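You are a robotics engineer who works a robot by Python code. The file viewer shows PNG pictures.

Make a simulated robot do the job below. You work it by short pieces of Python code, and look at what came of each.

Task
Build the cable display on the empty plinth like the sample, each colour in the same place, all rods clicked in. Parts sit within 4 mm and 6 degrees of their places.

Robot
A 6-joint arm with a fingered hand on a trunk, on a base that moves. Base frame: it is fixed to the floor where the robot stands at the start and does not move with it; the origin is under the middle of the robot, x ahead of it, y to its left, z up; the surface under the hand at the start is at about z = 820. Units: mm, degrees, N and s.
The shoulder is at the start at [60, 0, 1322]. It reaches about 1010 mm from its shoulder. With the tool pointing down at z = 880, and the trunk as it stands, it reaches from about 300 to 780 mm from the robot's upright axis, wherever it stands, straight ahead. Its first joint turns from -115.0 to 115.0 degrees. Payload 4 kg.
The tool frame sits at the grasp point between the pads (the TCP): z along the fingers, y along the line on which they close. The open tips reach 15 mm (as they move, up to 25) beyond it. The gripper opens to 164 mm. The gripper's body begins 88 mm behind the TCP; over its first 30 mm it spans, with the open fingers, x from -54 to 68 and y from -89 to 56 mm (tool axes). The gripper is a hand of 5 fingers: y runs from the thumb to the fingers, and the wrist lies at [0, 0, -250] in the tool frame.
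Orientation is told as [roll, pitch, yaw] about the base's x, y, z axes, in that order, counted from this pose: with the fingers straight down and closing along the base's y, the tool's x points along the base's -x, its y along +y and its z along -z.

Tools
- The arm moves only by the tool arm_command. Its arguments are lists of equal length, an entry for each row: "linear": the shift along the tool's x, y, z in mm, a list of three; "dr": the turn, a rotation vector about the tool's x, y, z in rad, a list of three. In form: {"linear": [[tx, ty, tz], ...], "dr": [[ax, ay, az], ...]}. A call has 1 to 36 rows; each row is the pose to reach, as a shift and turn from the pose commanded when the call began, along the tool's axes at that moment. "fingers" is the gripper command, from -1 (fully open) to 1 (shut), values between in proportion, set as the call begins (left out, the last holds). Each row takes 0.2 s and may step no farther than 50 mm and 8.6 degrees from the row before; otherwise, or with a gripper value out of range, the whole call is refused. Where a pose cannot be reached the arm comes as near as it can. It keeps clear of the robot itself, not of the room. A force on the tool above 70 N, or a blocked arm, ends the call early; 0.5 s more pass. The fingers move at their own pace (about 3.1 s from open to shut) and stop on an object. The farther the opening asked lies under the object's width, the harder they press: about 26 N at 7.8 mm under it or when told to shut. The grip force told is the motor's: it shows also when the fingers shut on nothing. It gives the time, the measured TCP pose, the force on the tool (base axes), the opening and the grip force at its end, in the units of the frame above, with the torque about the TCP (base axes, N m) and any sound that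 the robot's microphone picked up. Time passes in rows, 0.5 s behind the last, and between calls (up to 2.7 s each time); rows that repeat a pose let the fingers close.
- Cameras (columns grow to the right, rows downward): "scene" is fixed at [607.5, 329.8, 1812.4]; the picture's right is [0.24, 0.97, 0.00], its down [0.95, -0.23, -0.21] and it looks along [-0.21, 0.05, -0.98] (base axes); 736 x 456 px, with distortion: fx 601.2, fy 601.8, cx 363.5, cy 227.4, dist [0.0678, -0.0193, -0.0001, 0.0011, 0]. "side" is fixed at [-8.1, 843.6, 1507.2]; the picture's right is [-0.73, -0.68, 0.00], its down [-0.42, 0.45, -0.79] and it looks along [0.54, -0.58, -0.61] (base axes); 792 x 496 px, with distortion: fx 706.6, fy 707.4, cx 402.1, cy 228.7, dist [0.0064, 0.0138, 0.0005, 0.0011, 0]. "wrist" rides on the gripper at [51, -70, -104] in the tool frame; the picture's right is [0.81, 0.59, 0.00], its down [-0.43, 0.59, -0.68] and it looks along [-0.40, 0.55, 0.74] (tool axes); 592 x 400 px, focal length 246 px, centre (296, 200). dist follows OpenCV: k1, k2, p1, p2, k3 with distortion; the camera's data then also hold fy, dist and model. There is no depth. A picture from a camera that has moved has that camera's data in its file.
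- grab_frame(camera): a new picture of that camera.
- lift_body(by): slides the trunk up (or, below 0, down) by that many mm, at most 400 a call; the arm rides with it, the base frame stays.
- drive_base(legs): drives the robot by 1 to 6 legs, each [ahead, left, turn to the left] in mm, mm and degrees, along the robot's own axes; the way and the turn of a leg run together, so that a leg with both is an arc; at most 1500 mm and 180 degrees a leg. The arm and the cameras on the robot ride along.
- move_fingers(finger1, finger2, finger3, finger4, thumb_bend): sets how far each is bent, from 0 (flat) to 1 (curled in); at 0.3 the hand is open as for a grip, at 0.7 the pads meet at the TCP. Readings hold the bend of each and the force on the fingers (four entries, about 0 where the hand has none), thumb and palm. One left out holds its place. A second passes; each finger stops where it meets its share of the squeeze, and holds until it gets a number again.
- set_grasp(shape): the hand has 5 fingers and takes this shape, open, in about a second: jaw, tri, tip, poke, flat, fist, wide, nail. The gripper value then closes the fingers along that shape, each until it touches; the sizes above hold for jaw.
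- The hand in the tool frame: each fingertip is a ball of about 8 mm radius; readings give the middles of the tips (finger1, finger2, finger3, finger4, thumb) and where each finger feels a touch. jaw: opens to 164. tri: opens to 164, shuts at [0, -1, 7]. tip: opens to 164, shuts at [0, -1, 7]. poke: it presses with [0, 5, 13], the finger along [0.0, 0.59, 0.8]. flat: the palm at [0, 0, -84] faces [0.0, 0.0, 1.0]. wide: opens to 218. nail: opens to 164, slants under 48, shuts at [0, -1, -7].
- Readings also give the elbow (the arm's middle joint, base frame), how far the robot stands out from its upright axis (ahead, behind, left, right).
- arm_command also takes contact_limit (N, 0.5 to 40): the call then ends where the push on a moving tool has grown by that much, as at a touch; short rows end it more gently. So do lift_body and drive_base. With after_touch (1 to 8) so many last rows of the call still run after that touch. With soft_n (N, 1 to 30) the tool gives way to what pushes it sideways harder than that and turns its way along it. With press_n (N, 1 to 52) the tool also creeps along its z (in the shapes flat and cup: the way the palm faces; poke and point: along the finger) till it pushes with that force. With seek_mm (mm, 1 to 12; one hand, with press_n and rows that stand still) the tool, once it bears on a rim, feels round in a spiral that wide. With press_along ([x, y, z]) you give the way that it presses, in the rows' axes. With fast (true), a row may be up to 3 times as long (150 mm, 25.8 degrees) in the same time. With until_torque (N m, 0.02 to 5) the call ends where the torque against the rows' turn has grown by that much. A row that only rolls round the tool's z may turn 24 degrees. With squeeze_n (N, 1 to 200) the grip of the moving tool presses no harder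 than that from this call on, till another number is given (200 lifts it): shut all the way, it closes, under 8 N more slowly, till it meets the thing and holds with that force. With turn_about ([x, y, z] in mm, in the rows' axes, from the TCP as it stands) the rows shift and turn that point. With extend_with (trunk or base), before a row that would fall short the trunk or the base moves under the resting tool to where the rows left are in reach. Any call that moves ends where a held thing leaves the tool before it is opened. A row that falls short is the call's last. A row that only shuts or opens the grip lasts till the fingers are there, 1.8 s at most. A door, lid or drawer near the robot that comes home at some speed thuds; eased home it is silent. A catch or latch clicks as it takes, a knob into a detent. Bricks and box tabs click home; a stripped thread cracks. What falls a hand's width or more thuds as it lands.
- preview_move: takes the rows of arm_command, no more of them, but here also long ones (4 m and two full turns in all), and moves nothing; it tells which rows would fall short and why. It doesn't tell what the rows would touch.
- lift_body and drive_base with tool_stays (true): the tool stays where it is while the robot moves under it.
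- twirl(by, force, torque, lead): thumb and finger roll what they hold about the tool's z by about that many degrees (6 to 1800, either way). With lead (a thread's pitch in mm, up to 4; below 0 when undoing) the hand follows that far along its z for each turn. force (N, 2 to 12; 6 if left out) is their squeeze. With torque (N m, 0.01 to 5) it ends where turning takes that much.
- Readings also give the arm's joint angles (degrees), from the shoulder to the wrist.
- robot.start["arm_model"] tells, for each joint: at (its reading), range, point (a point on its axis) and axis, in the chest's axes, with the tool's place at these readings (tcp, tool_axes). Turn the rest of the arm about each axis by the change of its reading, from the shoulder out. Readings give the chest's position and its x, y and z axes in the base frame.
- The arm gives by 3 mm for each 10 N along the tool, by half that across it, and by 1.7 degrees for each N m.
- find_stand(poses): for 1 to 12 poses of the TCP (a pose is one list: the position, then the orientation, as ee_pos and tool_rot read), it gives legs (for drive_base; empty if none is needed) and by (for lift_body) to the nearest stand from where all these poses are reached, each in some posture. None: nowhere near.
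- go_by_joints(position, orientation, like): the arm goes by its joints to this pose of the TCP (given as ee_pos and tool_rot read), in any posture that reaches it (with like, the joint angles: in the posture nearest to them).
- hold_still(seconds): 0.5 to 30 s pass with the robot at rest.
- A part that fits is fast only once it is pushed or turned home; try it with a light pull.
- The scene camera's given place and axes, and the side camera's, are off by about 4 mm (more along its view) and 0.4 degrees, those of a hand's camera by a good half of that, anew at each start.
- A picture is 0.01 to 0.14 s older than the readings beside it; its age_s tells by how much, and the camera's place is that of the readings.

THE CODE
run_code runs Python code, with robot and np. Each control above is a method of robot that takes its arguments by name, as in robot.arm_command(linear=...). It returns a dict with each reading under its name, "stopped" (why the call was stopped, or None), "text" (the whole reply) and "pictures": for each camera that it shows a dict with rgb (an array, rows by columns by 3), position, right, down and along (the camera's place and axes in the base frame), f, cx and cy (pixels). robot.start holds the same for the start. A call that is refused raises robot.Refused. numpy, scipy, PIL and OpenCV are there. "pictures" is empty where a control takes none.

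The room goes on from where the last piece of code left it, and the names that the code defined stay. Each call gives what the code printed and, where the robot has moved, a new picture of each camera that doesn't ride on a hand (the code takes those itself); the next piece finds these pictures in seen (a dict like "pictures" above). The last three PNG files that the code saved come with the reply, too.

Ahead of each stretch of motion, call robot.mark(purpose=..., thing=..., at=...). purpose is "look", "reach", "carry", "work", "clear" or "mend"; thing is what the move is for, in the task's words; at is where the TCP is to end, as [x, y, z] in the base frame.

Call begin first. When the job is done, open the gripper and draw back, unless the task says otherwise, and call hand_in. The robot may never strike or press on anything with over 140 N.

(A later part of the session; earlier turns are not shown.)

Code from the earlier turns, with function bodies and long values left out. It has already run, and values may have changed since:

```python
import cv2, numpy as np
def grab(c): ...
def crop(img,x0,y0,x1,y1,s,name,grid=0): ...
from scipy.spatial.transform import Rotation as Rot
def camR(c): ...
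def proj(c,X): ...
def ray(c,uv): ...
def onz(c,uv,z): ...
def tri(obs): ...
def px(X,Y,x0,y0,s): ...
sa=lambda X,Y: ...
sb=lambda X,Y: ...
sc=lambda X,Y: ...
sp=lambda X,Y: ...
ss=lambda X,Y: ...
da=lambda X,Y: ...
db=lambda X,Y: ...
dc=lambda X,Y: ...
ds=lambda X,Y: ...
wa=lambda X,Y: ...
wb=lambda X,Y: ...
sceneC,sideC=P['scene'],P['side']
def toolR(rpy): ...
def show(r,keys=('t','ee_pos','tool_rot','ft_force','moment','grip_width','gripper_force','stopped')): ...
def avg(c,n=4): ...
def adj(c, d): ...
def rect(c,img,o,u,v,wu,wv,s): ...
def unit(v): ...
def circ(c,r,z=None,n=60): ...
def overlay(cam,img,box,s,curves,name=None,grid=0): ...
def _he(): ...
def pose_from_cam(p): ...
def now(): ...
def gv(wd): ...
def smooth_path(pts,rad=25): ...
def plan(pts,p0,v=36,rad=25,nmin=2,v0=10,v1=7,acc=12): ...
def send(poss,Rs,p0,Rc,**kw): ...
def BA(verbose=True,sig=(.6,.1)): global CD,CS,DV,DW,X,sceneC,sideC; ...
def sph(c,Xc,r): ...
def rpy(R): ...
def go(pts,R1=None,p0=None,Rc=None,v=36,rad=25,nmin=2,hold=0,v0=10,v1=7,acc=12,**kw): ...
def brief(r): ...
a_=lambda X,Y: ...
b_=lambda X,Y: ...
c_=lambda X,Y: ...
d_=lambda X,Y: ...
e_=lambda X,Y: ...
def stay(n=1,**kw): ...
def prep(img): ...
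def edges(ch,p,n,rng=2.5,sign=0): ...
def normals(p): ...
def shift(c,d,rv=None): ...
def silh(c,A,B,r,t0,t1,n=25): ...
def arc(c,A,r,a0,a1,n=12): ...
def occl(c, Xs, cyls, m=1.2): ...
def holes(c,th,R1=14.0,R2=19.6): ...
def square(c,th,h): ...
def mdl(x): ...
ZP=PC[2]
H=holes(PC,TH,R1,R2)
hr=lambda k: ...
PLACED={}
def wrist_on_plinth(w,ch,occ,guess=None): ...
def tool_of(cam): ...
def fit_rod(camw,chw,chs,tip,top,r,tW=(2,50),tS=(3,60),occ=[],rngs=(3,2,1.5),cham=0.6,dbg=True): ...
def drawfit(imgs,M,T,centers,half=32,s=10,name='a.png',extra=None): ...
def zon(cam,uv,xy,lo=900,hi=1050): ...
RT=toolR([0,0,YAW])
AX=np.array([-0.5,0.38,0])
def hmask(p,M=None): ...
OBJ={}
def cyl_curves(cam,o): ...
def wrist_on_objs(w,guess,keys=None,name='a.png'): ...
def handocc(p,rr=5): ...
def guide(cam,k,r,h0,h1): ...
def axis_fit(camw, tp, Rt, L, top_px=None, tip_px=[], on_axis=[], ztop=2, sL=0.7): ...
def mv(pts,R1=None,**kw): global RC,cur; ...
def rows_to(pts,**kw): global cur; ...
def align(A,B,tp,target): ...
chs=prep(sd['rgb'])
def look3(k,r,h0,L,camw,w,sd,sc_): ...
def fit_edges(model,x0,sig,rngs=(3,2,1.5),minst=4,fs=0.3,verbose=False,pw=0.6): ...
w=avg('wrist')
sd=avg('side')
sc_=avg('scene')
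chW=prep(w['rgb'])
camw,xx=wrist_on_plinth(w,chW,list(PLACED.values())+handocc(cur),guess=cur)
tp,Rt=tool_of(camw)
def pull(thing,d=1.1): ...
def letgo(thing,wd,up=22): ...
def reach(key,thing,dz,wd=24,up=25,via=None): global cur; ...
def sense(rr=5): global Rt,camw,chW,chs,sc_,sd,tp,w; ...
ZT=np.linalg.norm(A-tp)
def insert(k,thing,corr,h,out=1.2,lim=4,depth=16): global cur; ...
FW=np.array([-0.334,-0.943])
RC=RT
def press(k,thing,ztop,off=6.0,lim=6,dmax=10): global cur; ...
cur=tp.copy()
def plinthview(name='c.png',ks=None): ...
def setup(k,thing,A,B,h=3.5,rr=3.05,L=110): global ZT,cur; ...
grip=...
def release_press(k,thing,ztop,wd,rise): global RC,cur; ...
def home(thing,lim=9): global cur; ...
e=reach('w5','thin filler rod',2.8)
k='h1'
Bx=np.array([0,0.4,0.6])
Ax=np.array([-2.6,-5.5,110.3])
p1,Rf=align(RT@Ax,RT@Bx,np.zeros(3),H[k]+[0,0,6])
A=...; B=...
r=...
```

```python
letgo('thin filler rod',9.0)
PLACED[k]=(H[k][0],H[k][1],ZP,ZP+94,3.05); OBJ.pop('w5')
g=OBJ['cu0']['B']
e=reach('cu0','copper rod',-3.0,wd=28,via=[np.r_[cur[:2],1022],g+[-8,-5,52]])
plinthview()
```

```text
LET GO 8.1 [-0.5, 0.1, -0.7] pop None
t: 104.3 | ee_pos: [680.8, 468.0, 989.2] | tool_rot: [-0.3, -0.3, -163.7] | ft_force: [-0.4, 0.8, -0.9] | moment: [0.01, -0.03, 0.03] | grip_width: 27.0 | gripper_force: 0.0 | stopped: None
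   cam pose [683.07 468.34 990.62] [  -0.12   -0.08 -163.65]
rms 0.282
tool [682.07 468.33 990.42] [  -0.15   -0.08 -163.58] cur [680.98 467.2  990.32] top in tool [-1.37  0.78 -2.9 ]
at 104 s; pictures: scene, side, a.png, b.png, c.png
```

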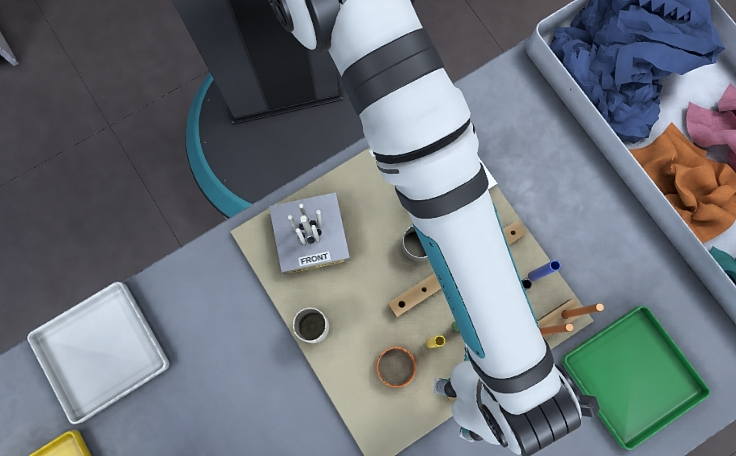

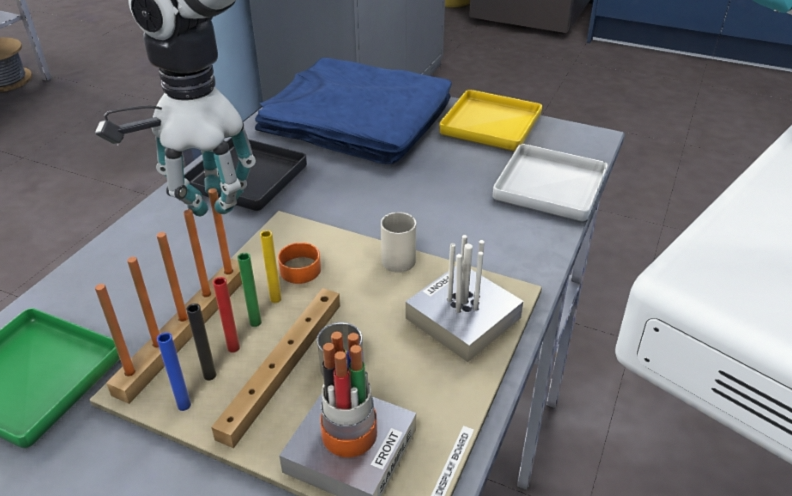

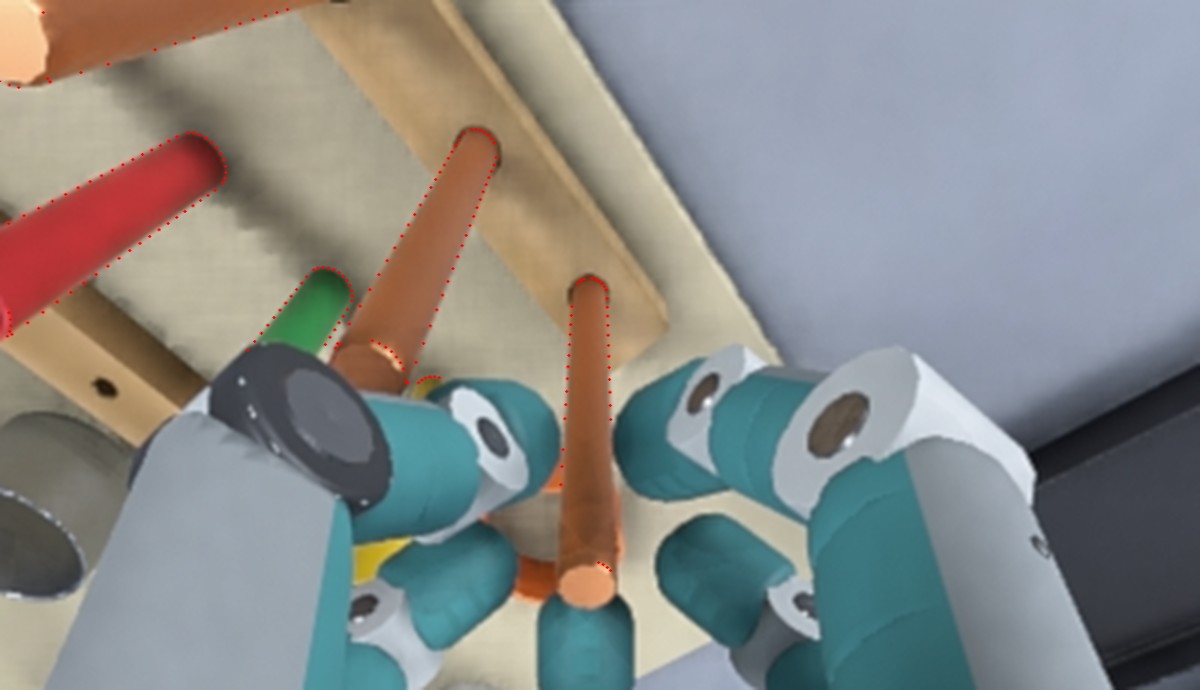

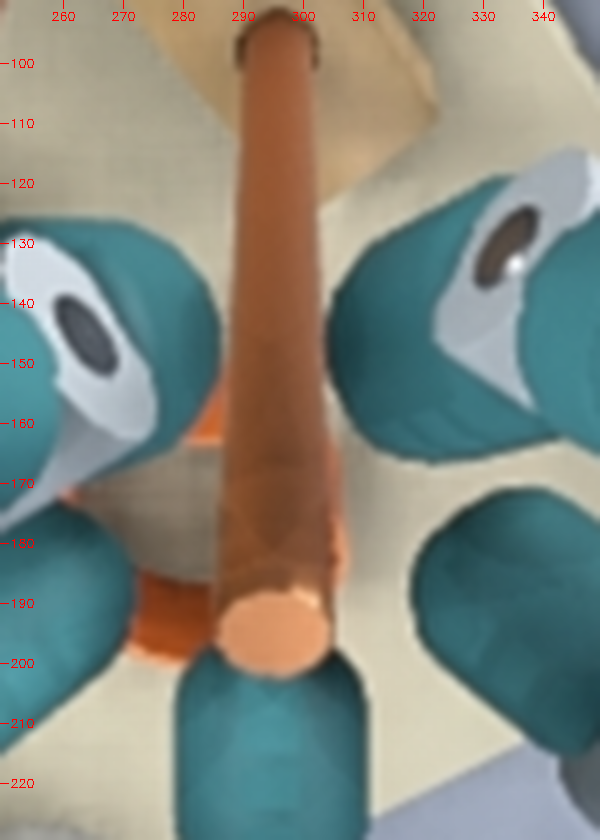

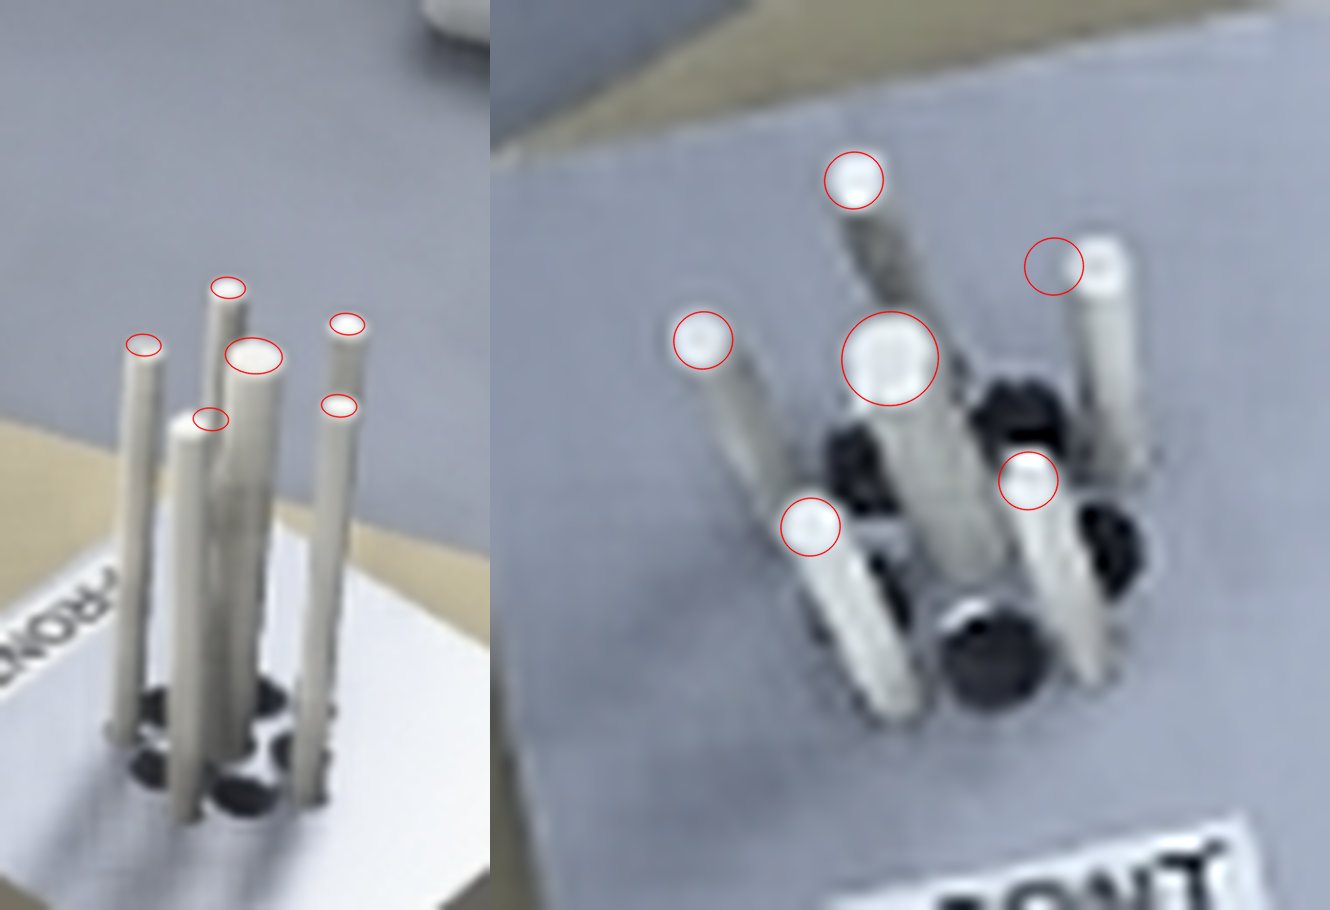

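```python
T1,err=tri([(sceneC,(317.9,211.4)),(sideC,(458.4,255.5))]); print(T1-H['h1'],err)
k='h1'; PLACED.pop('h1')
g=T1+[0,0,2.8]-RT@AX
robot.mark(purpose='mend',thing='thin filler rod',at=g.round(1).tolist())
r=mv([cur+[0,0,50],g+[0,0,55],g+[0,0,19]],R1=RT,v=40,rad=[26,28],v0=10,v1=5,acc=10); brief(r)
sense(); cur=tp.copy()
overlay(camw,w['rgb'],(255,85,335,205),8,[(circ(T1,3.05),(255,0,0))],'a.png',10);
```

```text
[ 1.12  4.57 94.45] [array([0.1 , 0.06]), array([ 0.14, -0.02])]
t: 107.4 | ee_pos: [390.5, 318.0, 981.8] | tool_rot: [-0.4, -0.3, -163.7] | ft_force: [-0.3, -0.6, -0.8] | moment: [-0.01, 0.0, 0.02] | grip_width: 27.0 | gripper_force: 0.0 | stopped: None
   cam pose [389.28 317.9  981.93] [  -0.06   -0.12 -163.62]
tool [390.14 317.15 982.95] [  -0.05   -0.12 -163.62] cur [390.56 318.7  982.9 ]
at 107 s; pictures: scene, side, a.png
```

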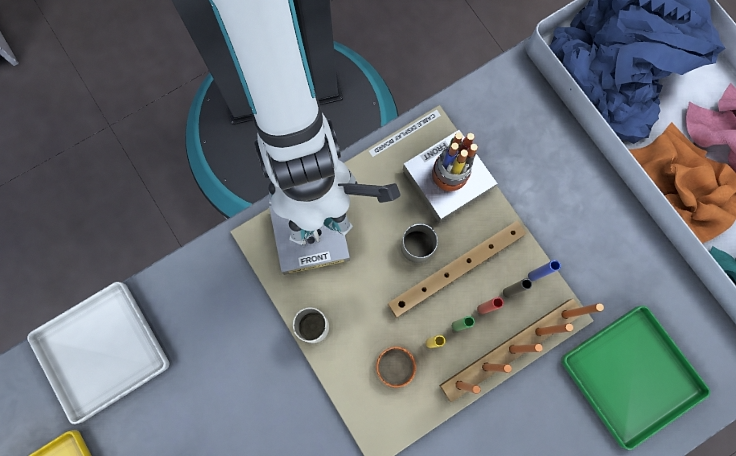

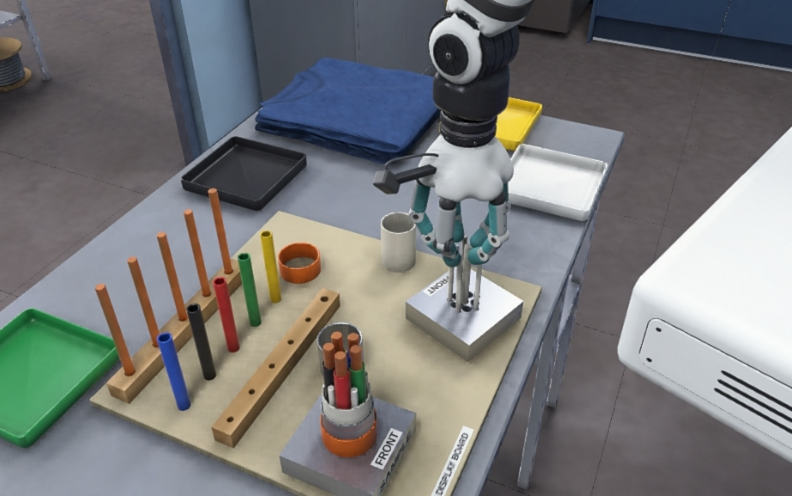

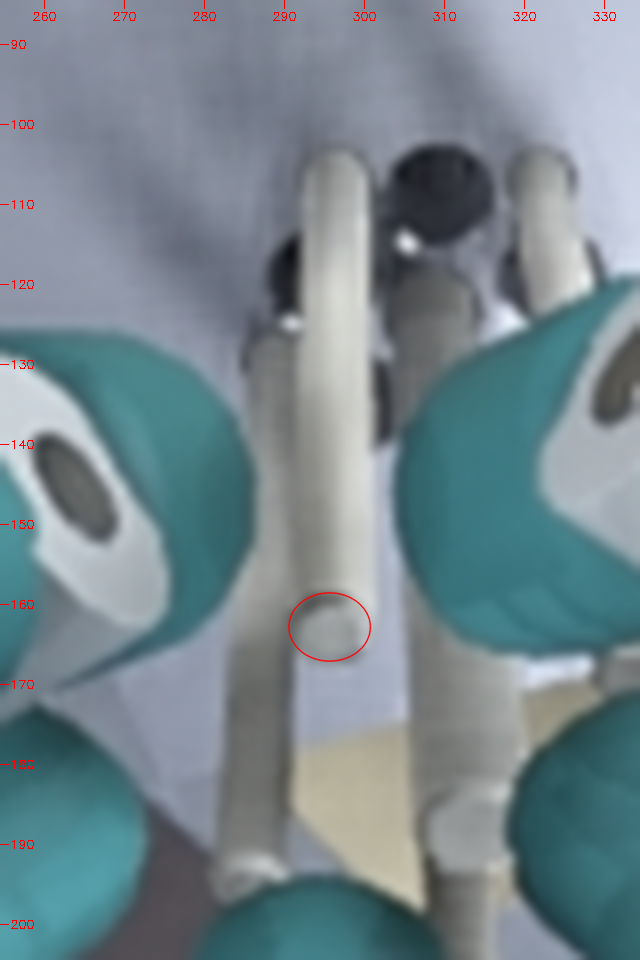

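```python
g=T1+[0,0,3.0]-RT@AX
robot.mark(purpose='mend',thing='thin filler rod',at=g.round(1).tolist())
r=rows_to([np.r_[g[:2],g[2]+d] for d in (17,13,8,3.5,0)],fingers=gv(11),contact_limit=4); brief(r)
r=stay(1,fingers=1,squeeze_n=14); brief(r); print(r['finger forces'],r['fingertips'])
t=np.r_[(H[k]-RT@AX)[:2]+[0,0.5],cur[2]]
robot.mark(purpose='mend',thing='thin filler rod',at=t.round(1).tolist())
r=rows_to([(cur+t)/2+[0,0,.5],t+[0,0,0.5]]+[t+[0,0,-d] for d in (1.2,2.4,3.6,4.8,6,7.2)],contact_limit=9); brief(r); print(r['finger forces'])
sense(); cur=tp.copy(); look3(k,3.05,0,94,camw,w,sd,sc_)
```

```text
STOPPED stopped in row 5: the force on the tool changed by as much as was asked; the commanded pose now lies on the row's line, as far along as the tool got
t: 109.2 | ee_pos: [386.3, 319.3, 964.7] | tool_rot: [-0.3, -0.3, -163.7] | ft_force: [-1.6, 0.3, 0.8] | moment: [-0.03, -0.05, -0.03] | grip_width: 10.6 | gripper_force: 0.0 | stopped: stopped in row 5: the force on the tool changed by as much as was asked; the commanded pose now lies on the row's line, as far along as the tool got
   touch : [None, [13.3, 17.1, 5.4], None, None, None]
   stopped in row 5 : the force on the tool changed by as much as was asked; the commanded pose now lies on the row's line, as far along as the tool got
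   cam pose [389.04 319.15 966.35] [  -0.06   -0.03 -163.61]
t: 110.2 | ee_pos: [387.7, 319.4, 964.4] | tool_rot: [-0.3, -0.2, -163.7] | ft_force: [0.3, 0.1, -0.5] | moment: [-0.03, -0.01, 0.02] | grip_width: 0.3 | gripper_force: 9.9 | stopped: None
   mean force : [-1.0, 0.44, 1.59]
   touch : [[3.0, 0.0, 9.2], [2.5, 4.2, 8.0], [-2.6, 3.8, 7.7], [-3.2, -0.2, 7.2], [0.4, -3.2, 7.3]]
   cam pose [389.53 318.71 966.08] [  -0.06   -0.06 -163.58]
[6.6, 6.1, 6.4, 5.9, 7.1, 0.0] [[8.2, -2.3, 8.7], [5.1, 8.5, 8.0], [-6.1, 8.0, 6.3], [-8.1, -2.8, 7.8], [0.5, -8.4, 6.3]]
STOPPED stopped in row 8: the force on the tool changed by as much as was asked; the commanded pose now lies on the row's line, as far along as the tool got
t: 112.7 | ee_pos: [387.1, 316.9, 959.8] | tool_rot: [-0.3, -0.2, -163.7] | ft_force: [-1.7, -0.9, 2.0] | moment: [-0.01, -0.01, 0.02] | grip_width: 0.9 | gripper_force: 14.5 | stopped: stopped in row 8: the force on the tool changed by as much as was asked; the commanded pose now lies on the row's line, as far along as the tool got
   touch : [[4.4, 0.3, 6.4], [4.1, 4.9, 6.0], [-2.9, 4.9, 4.8], [-1.3, -0.4, 6.6], [0.7, -3.5, 6.8]]
   heard : snap
   stopped in row 8 : the force on the tool changed by as much as was asked; the commanded pose now lies on the row's line, as far along as the tool got
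   cam pose [388.08 315.28 962.22] [  -0.05   -0.09 -163.58]
[9.1, 18.0, 17.0, 12.2, 16.1, 0.1]
tool [389.48 314.91 962.62] [  -0.05   -0.09 -163.58] cur [389.45 314.63 961.85]
at 113 s; pictures: scene, side, a.png, b.png, c.png
```

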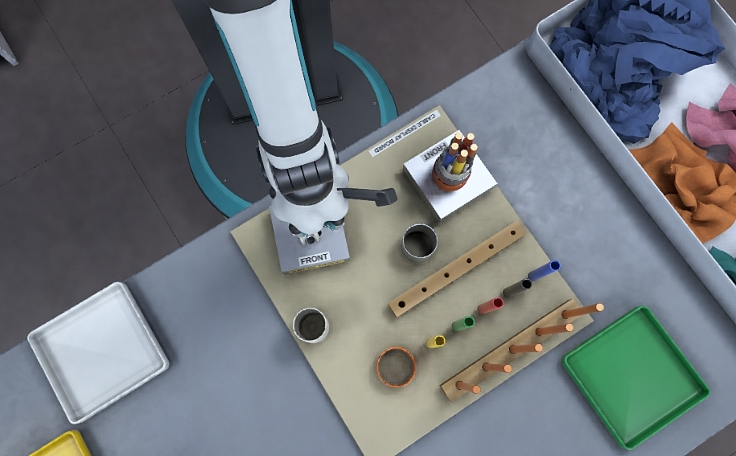

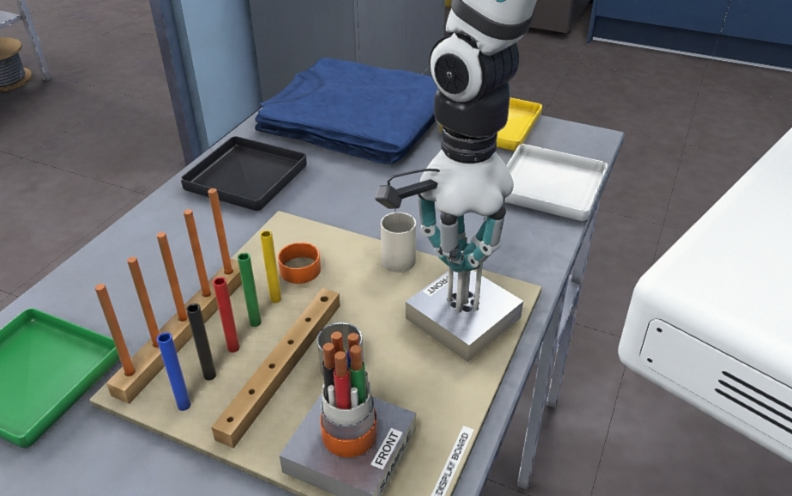

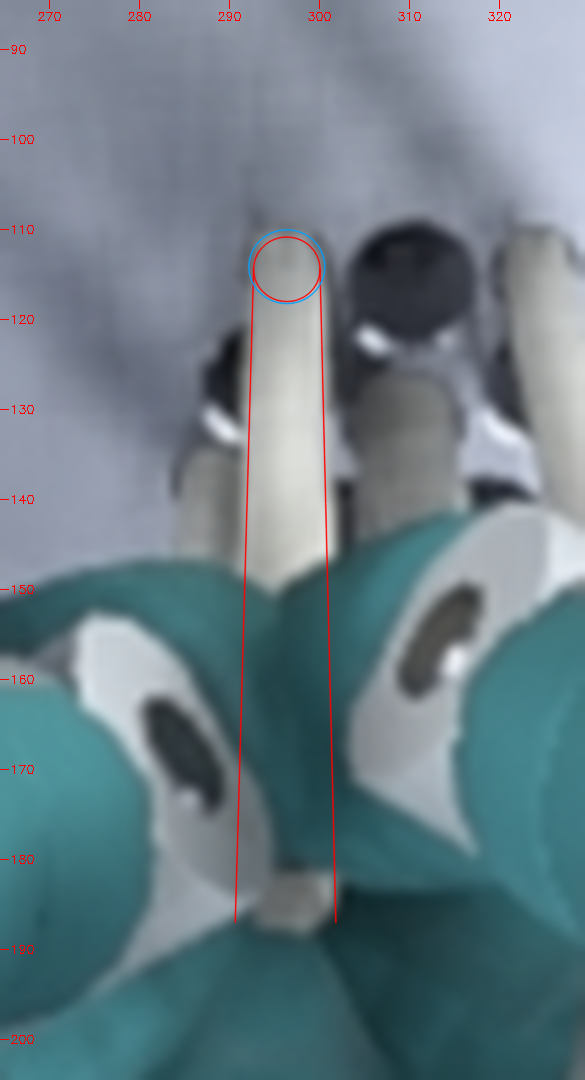

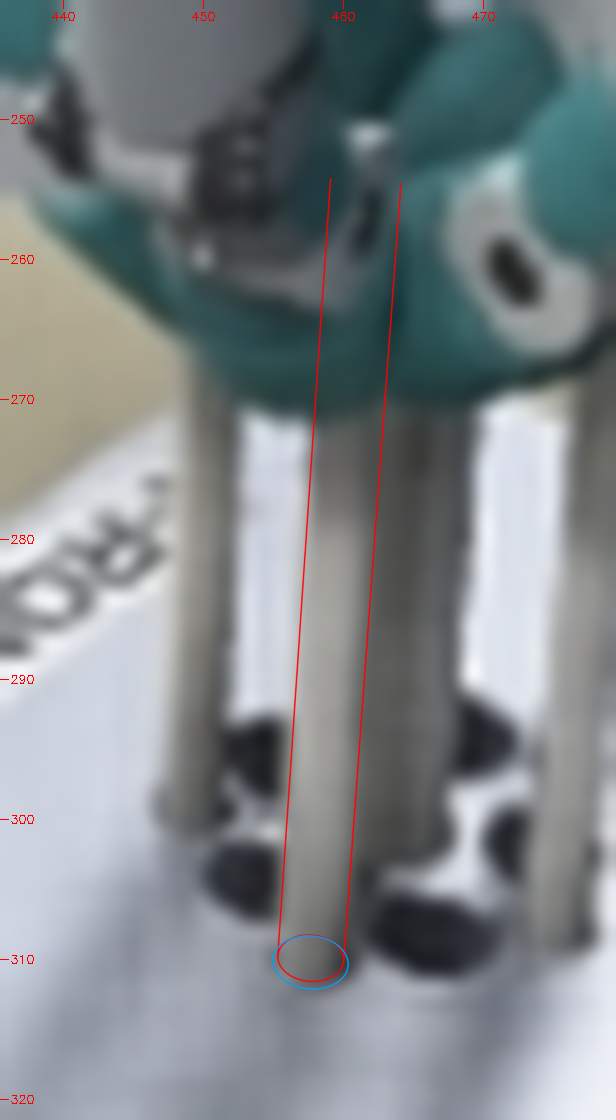

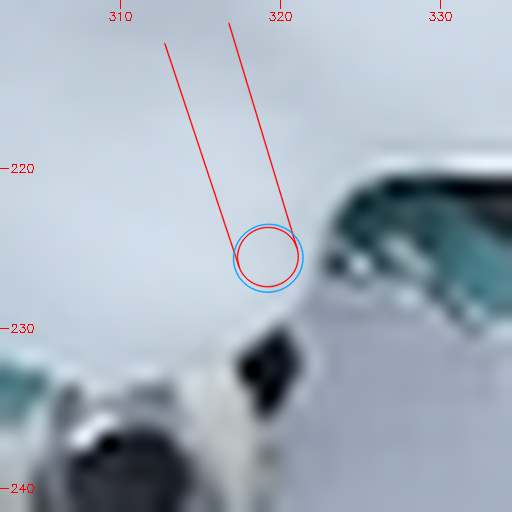

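```python
r=pull('thin filler rod',1.5)
robot.mark(purpose='clear',thing='thin filler rod',at=(cur+[0,0,20]).round(1).tolist())
r=rows_to([cur+[0,0,-0.8]]*2,fingers=gv(8.5)); brief(r); print(r['finger forces'],r['fingertips'])
```

```text
PULL force 2.0 -> [0.2, -0.9, 0.3] None None
t: 115.0 | ee_pos: [388.0, 316.8, 960.2] | tool_rot: [-0.3, -0.3, -163.7] | ft_force: [-0.9, 2.1, 1.0] | moment: [-0.05, -0.04, -0.04] | grip_width: 8.8 | gripper_force: 0.1 | stopped: None
   touch : [None, [11.9, 15.0, 3.0], [-11.3, 12.0, 3.4], None, None]
   cam pose [388.1  316.47 962.82] [  -0.17   -0.03 -163.67]
[0.1, 3.8, 3.8, 0.0, 0.0, 0.1] [[12.9, -3.8, 7.2], [5.0, 10.0, 4.9], [-5.9, 8.6, 5.3], [-9.6, -3.0, 6.2], [0.0, -11.4, 6.6]]
at 115 s; pictures: scene, side
```

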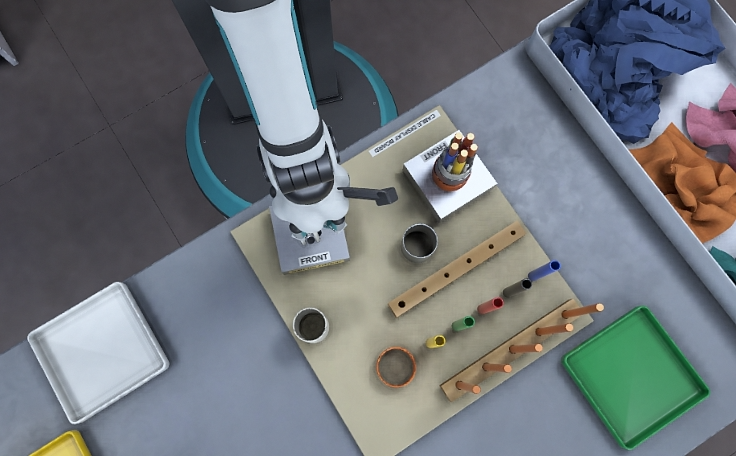

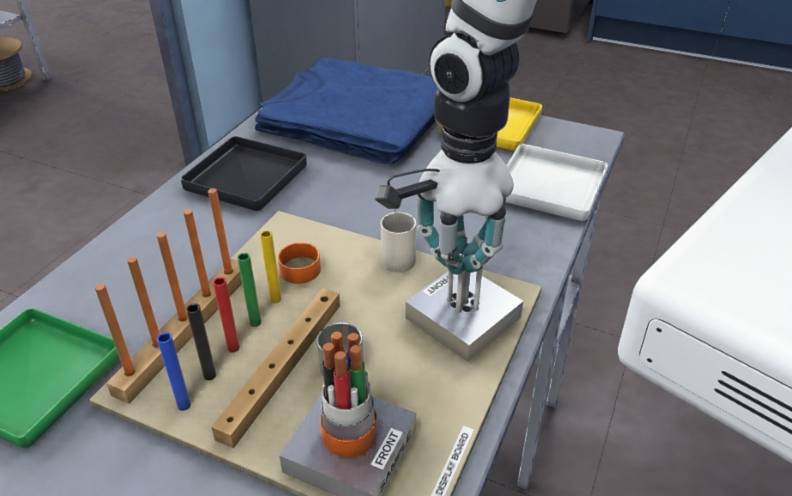

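```python
r=rows_to([cur+[0,0,d] for d in (1.5,3.5,6.5,11,18)]); brief(r)
PLACED[k]=(H[k][0],H[k][1],ZP,ZP+94,3.05)
if not r.get('heard'):
    g=OBJ['cu0']['B']
    e=reach('cu0','copper rod',-3.0,wd=28,via=[np.r_[cur[:2],1022],g+[-8,-5,52]])
plinthview()
```

```text
t: 116.5 | ee_pos: [387.6, 314.4, 978.6] | tool_rot: [-0.3, -0.2, -163.7] | ft_force: [-0.2, -0.3, 0.0] | moment: [-0.02, -0.03, 0.05] | grip_width: 7.9 | gripper_force: 0.0 | stopped: None
   cam pose [389.27 316.81 980.32] [  -0.11   -0.06 -163.61]
t: 119.7 | ee_pos: [680.7, 468.2, 989.0] | tool_rot: [-0.3, -0.3, -163.7] | ft_force: [-0.1, 0.1, -0.5] | moment: [0.0, 0.01, -0.01] | grip_width: 27.4 | gripper_force: 0.0 | stopped: None
   cam pose [681.13 467.56 989.71] [   0.01   -0.11 -163.76]
rms 0.334
tool [681.37 467.96 989.28] [  -0.04   -0.1  -163.68] cur [680.98 467.2  990.32] top in tool [-0.6   0.62 -4.04]
at 120 s; pictures: scene, side, a.png, b.png, c.png
```

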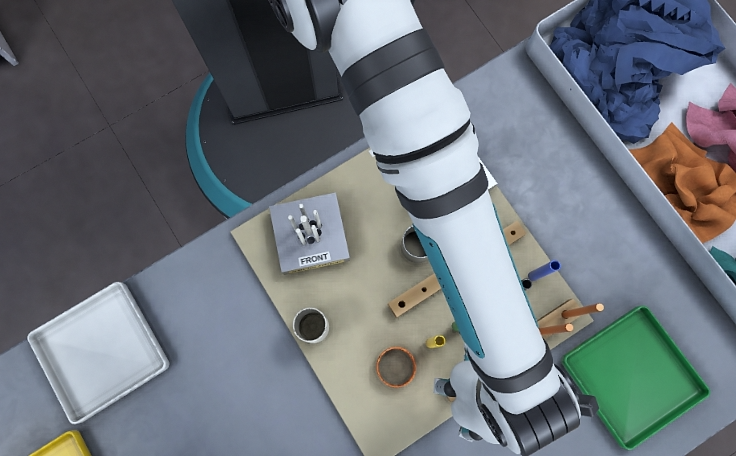

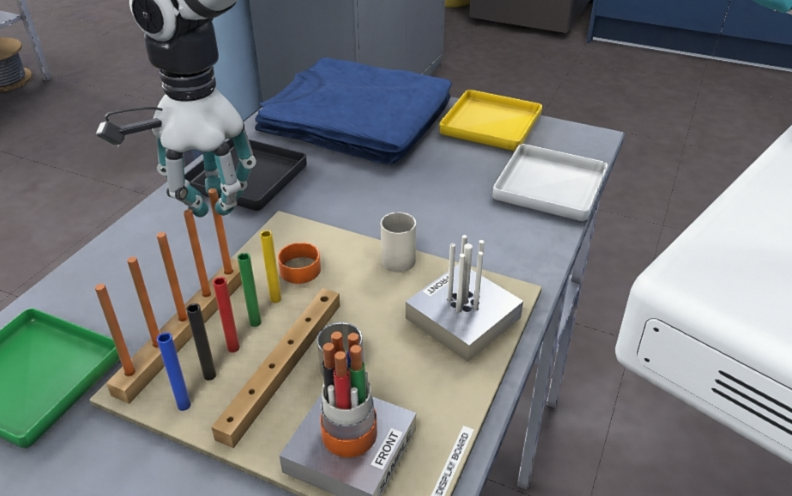

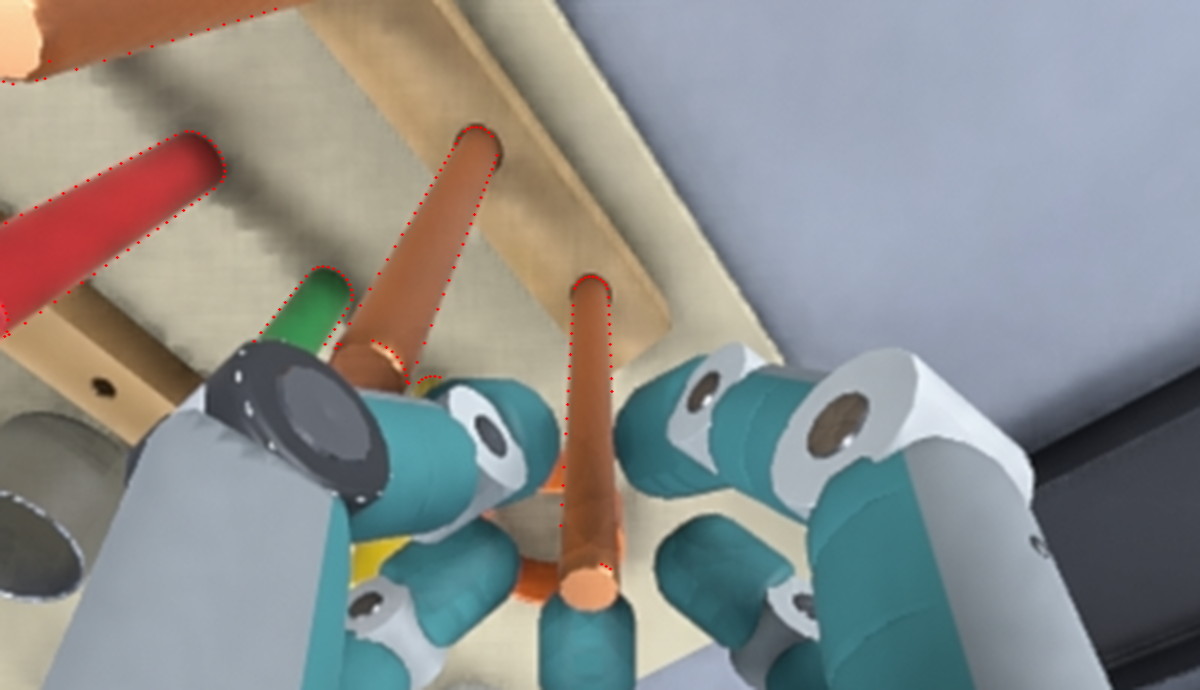

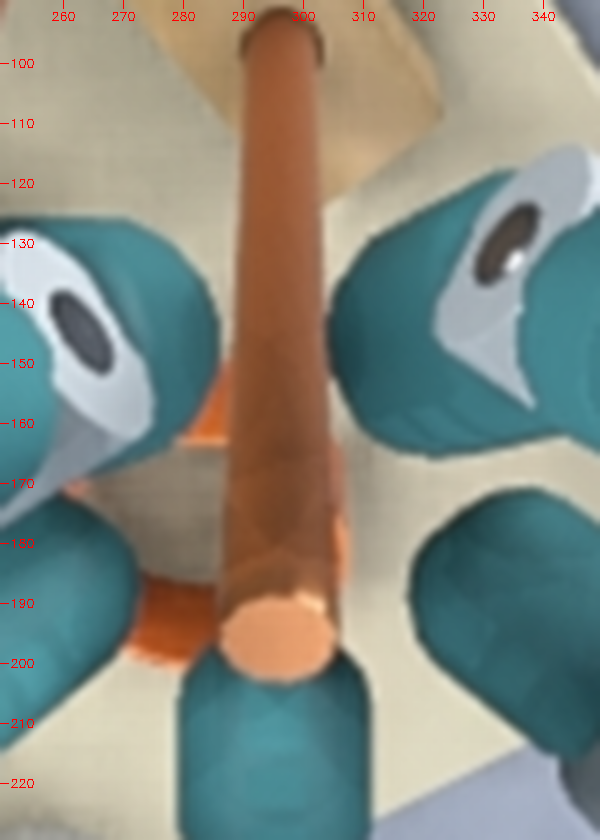

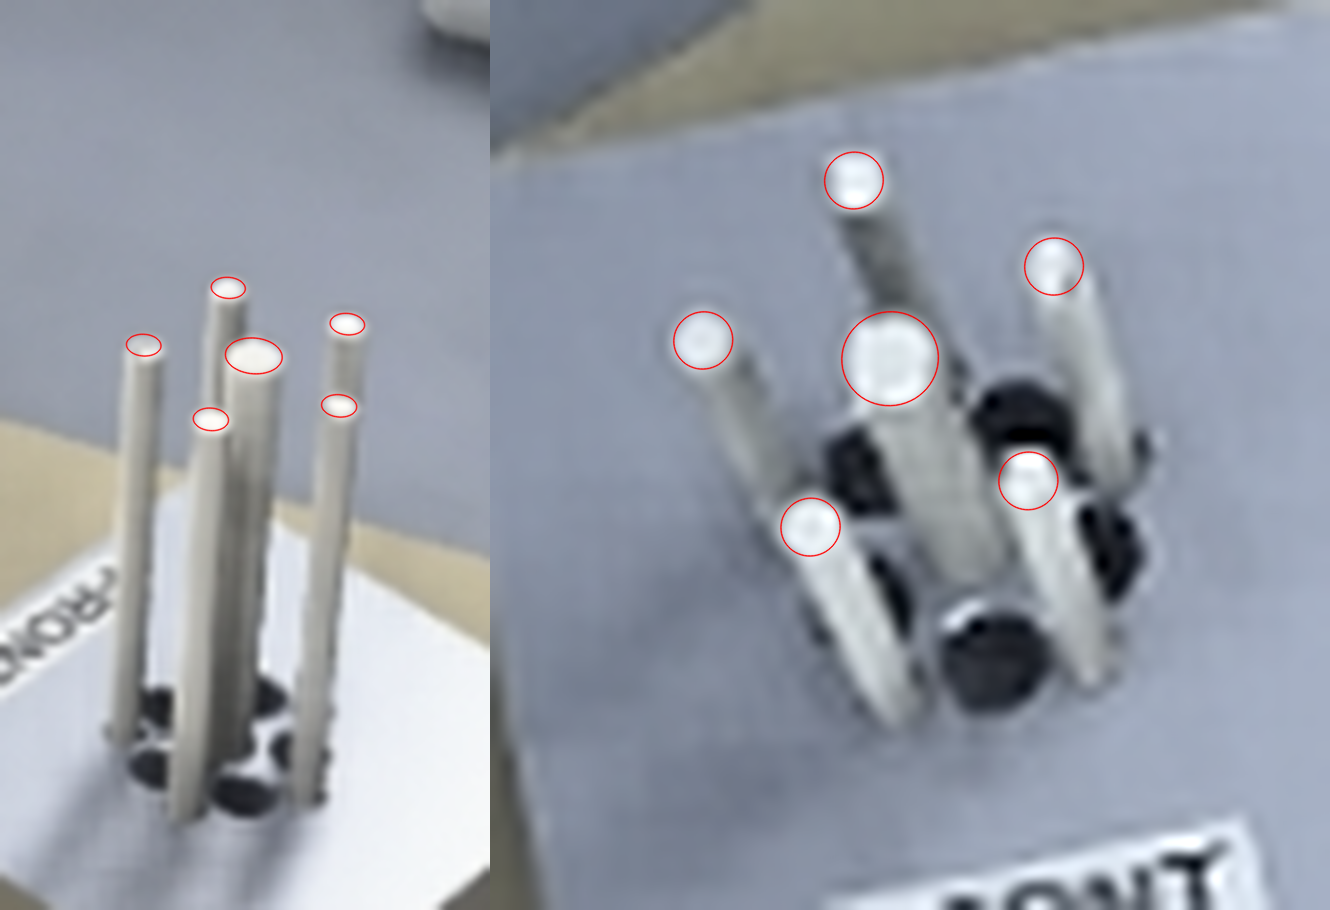

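```python
r=grip('copper rod',e,e[2],1,200); zt=e[2]
assert min(r['finger forces'][:5])>2
k='H3'; LC=156
hov=np.r_[H[k][:2],ZP+94+10+LC+zt]-RT@AX
robot.mark(purpose='carry',thing='copper rod',at=hov.round(1).tolist())
r=mv([np.r_[cur[:2],hov[2]+10],hov+[25,15,8],hov],rad=[45,15],v=42,v0=9,v1=6,acc=9); brief(r); print(r['fingertips'],r['finger forces'])
def sense(rr=5,zb=None):
    global w,sd,sc_,chW,chs,camw,tp,Rt
    w=avg('wrist'); sd=avg('side'); sc_=avg('scene'); chW=prep(w['rgb']); chs=prep(sd['rgb'])
    oc=[(cur[0],cur[1],ZP+5 if zb is None else zb,cur[2],rr),(cur[0],cur[1],cur[2]-16,cur[2]+10,32)]
    camw,xx=wrist_on_plinth(w,chW,list(PLACED.values())+oc,guess=cur); tp,Rt=tool_of(camw); print('tool',tp,rpy(Rt),'cur',cur)
sense(8,ZP+100)
def lookc(k,r,h0,L,s1=7,s2=8):
    c=proj(camw,H[k]+[0,0,h0])[0]
    ex=[(circ(np.array([p[0],p[1],p[3]]),p[4]),(0,255,0)) for p in PLACED.values()]
    overlay(camw,w['rgb'],(256,max(min(c[1]-35,60),0),336,210),s1,guide(camw,k,r,h0,h0+L)+ex,'a.png',10)
    c=proj(sideC,H[k]+[0,0,h0])[0]
    overlay(sideC,sd['rgb'],(c[0]-30,c[1]-110,c[0]+35,c[1]+22),s2,guide(sideC,k,r,h0,h0+L),'b.png',10)
lookc(k,5.4,tp[2]-LC-zt-ZP,LC)
```

```text
GRIP 5.4 25.7 [25.0, 24.0, 25.9, 24.7, 24.5, 0.0] [[9.5, -3.0, 5.5], [6.8, 9.3, 6.3], [-5.3, 8.2, 7.0], [-7.8, -3.6, 7.2], [0.2, -8.4, 6.1]] [0.0, 0.4, 0.1] [[6.0, -2.3, 6.2], [3.3, 4.5, 6.3], [-2.6, 4.4, 7.2], [-3.8, -2.1, 6.9], [1.1, -5.4, 6.3]]
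t: 124.9 | ee_pos: [380.8, 287.1, 1121.7] | tool_rot: [-0.4, -0.2, -163.7] | ft_force: [-0.1, -0.7, -1.5] | moment: [0.03, 0.01, -0.01] | grip_width: 5.2 | gripper_force: 26.3 | stopped: None
   touch : [[5.5, -1.7, 5.2], [3.9, 6.4, 5.9], [-2.9, 5.3, 7.1], [-3.8, -1.4, 6.4], [1.4, -5.1, 6.4]]
   cam pose [ 382.34  286.78 1122.15] [  -0.05   -0.   -163.51]
[[9.5, -3.0, 5.5], [6.8, 9.3, 6.3], [-5.3, 8.2, 7.0], [-7.8, -3.6, 7.2], [0.2, -8.4, 6.1]] [25.6, 24.6, 26.2, 24.6, 24.0, 0.0]
tool [ 382.69  286.42 1123.09] [  -0.04   -0.01 -163.5 ] cur [ 383.48  287.54 1122.61]
at 125 s; pictures: scene, side, a.png, b.png
```

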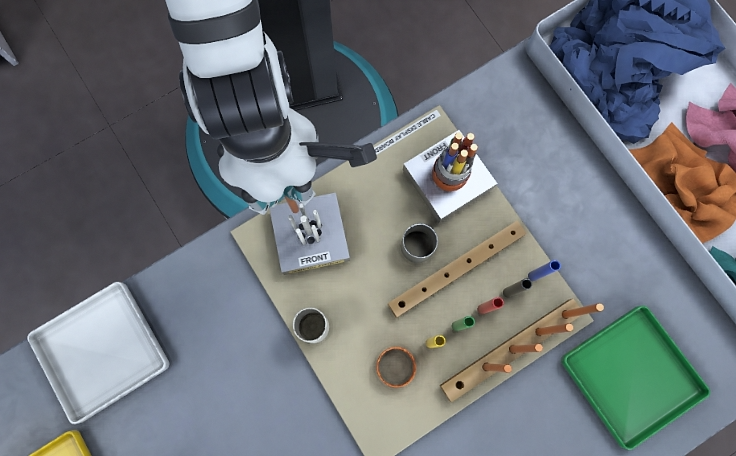

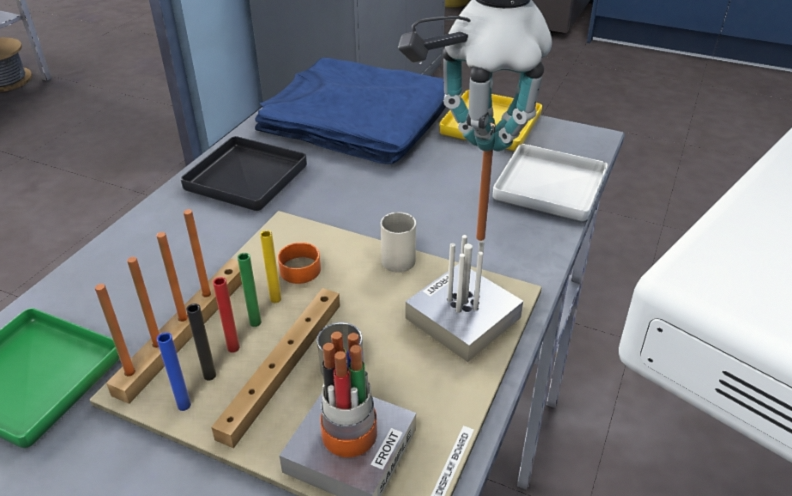

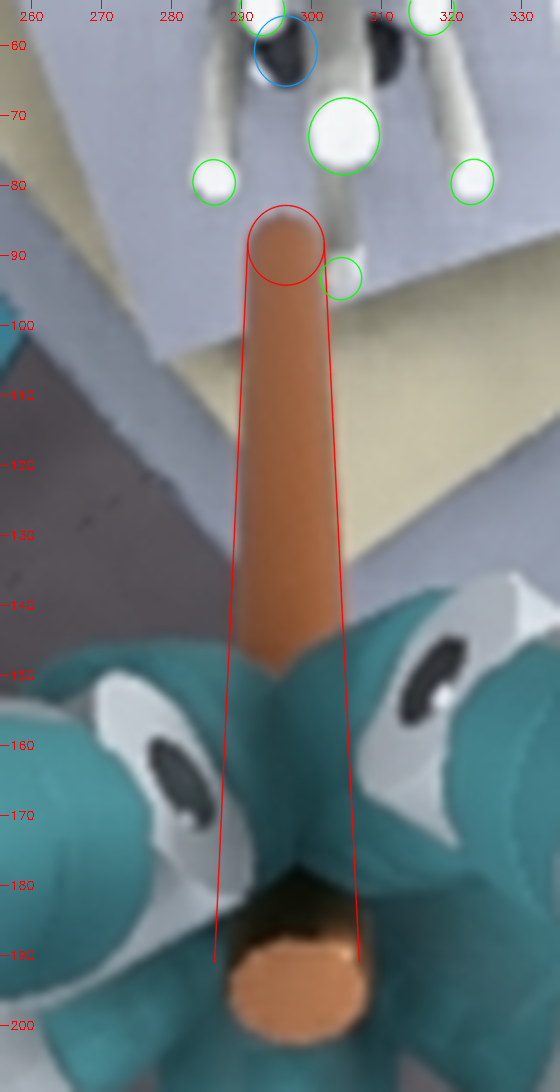

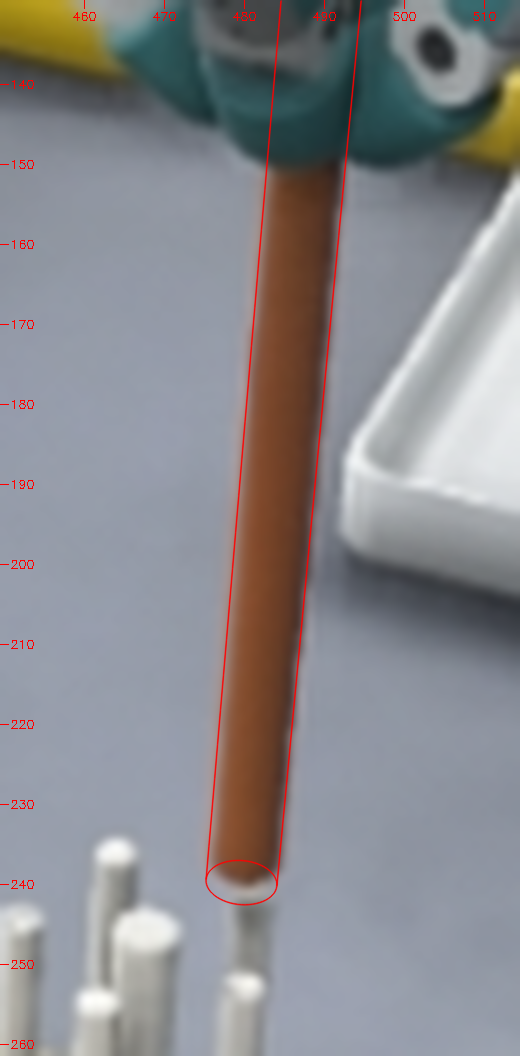

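```python
def fit_cu(A0_,B0_,r=5.3,rend=4.4,L=156,tW=(10,95),tS=(8,125),occ=[],rngs=(5,3,2,1.5),usetop=True,sigA=(5,5,2),ring=False,draw=True):
    def geo(x):
        A=A0_+x[:3]; B=B0_+np.r_[x[3:5],x[2]+x[6]]; return A,B,r+x[5]
    def mdl(x):
        A,B,rr=geo(x); out=[]
        for cam,ch,tt in((camw,chW,tW),(sideC,chs,tS)):
            for e in silh(cam,A,B,rr,*tt): out.append((ch,proj(cam,e),occl(cam,e,occ)))
            e=arc(cam,A,rend+x[5],-60,60,n=14); out.append((ch,proj(cam,e),occl(cam,e,occ)))
        if usetop:
            out.append((chW,proj(camw,arc(camw,B,rr-0.1,-50,50,n=10)),None)); out.append((chW,proj(camw,arc(camw,B,rr-0.1,100,260,n=16)),None))
        return out
    x,T=fit_edges(mdl,np.zeros(7),list(sigA)+[1,1,.3,.5],rngs=rngs,verbose=True)
    A,B,rr=geo(x)
    if draw: drawfit([(w['rgb'],chW),(sd['rgb'],chs)],mdl(x),T,[proj(camw,A+(B-A)*.7)[0],proj(sideC,A+(B-A)*.35)[0]],half=68,s=5,name='c.png')
    print('tip-hole',A-H[k],'top-hole',B-H[k],'r',round(rr,2),'L',np.linalg.norm(B-A).round(2),'tip in tool',Rt.T@(A-tp),'top in tool',Rt.T@(B-tp))
    return A,B
B0=tp+Rt@(AX+[0,0,-5.5]); A,B=fit_cu(B0-[0,0,156],B0)
```

```text
rms 0.134
tip-hole [ -0.34  -0.11 107.28] top-hole [  0.54  -0.75 262.94] r 5.25 L 155.66 tip in tool [  0.23  -0.34 149.16] top in tool [ 0.88  0.41 -6.5 ]
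at 125 s; pictures: c.png
```

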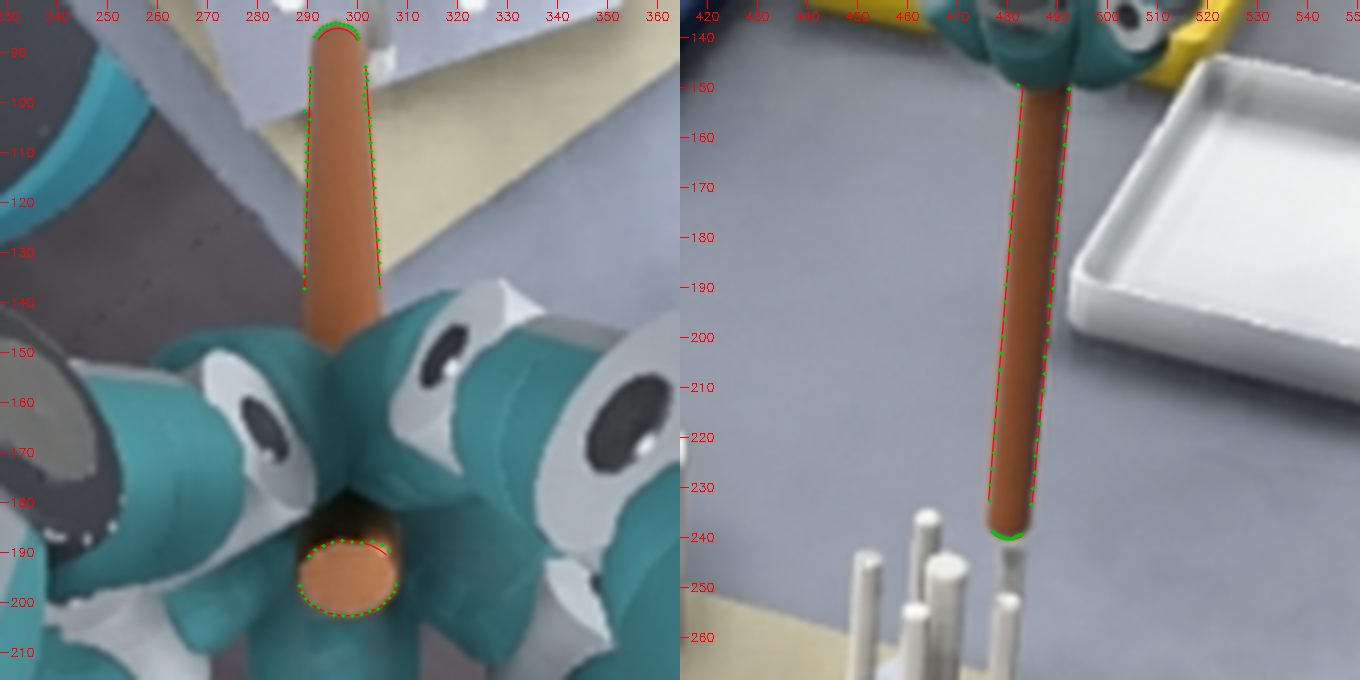

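```python
def lower(k,thing,A,B,h=4,rr=5.3,L=156):
    global cur,ZT,At,Bt,RC
    cur=tp.copy(); ZT=(tp-A)@unit(B-A); At=Rt.T@(A-tp); Bt=Rt.T@(B-tp)
    p1,Rf=align(A,B,tp,H[k]+[0,0,h]); print('move',p1-cur,ZT,'turn',np.degrees(Rot.from_matrix(Rf).magnitude()))
    robot.mark(purpose='carry',thing=thing,at=p1.round(1).tolist())
    first=np.r_[p1[:2],cur[2]-3]
    poss=[first]+list(plan([p1],first,v=22,v0=8,v1=4,acc=6)); R1=Rf@RC
    if np.degrees(Rot.from_matrix(Rf).magnitude())>1.5 or np.hypot(*(A-H[k])[:2])>2.5: poss=[first-[0,0,-2]]+poss
    r=send(poss,[R1]*len(poss),cur,RC); cur=p1.copy(); RC=R1; brief(r)
    sense(rr+2); An=tp+Rt@At; Bn=tp+Rt@Bt; print('predicted tip-hole',An-H[k],'top-hole',Bn-H[k])
    lookc(k,rr,An[2]-ZP,L)
    return An,Bn
An,Bn=lower(k,'copper rod',A,B)
```

```text
move [  -0.51    0.73 -103.29] 149.15537050363397 turn 0.4019050288817071
t: 127.2 | ee_pos: [382.0, 288.6, 1019.1] | tool_rot: [0.0, 0.2, -163.6] | ft_force: [-0.8, 0.2, -1.7] | moment: [0.02, 0.0, 0.01] | grip_width: 5.2 | gripper_force: 26.0 | stopped: None
   touch : [[6.2, -1.4, 7.3], [3.8, 5.9, 5.8], [-3.7, 4.7, 6.1], [-3.7, -1.8, 6.9], [0.5, -4.9, 6.1]]
   cam pose [ 381.25  287.63 1019.55] [   0.18    0.18 -163.6 ]
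tool [ 382.99  287.24 1020.31] [   0.18    0.19 -163.59] cur [ 382.19  287.15 1019.8 ]
predicted tip-hole [0.61 0.3  4.5 ] top-hole [  0.81   0.08 160.16]
at 127 s; pictures: scene, side, a.png, b.png
```

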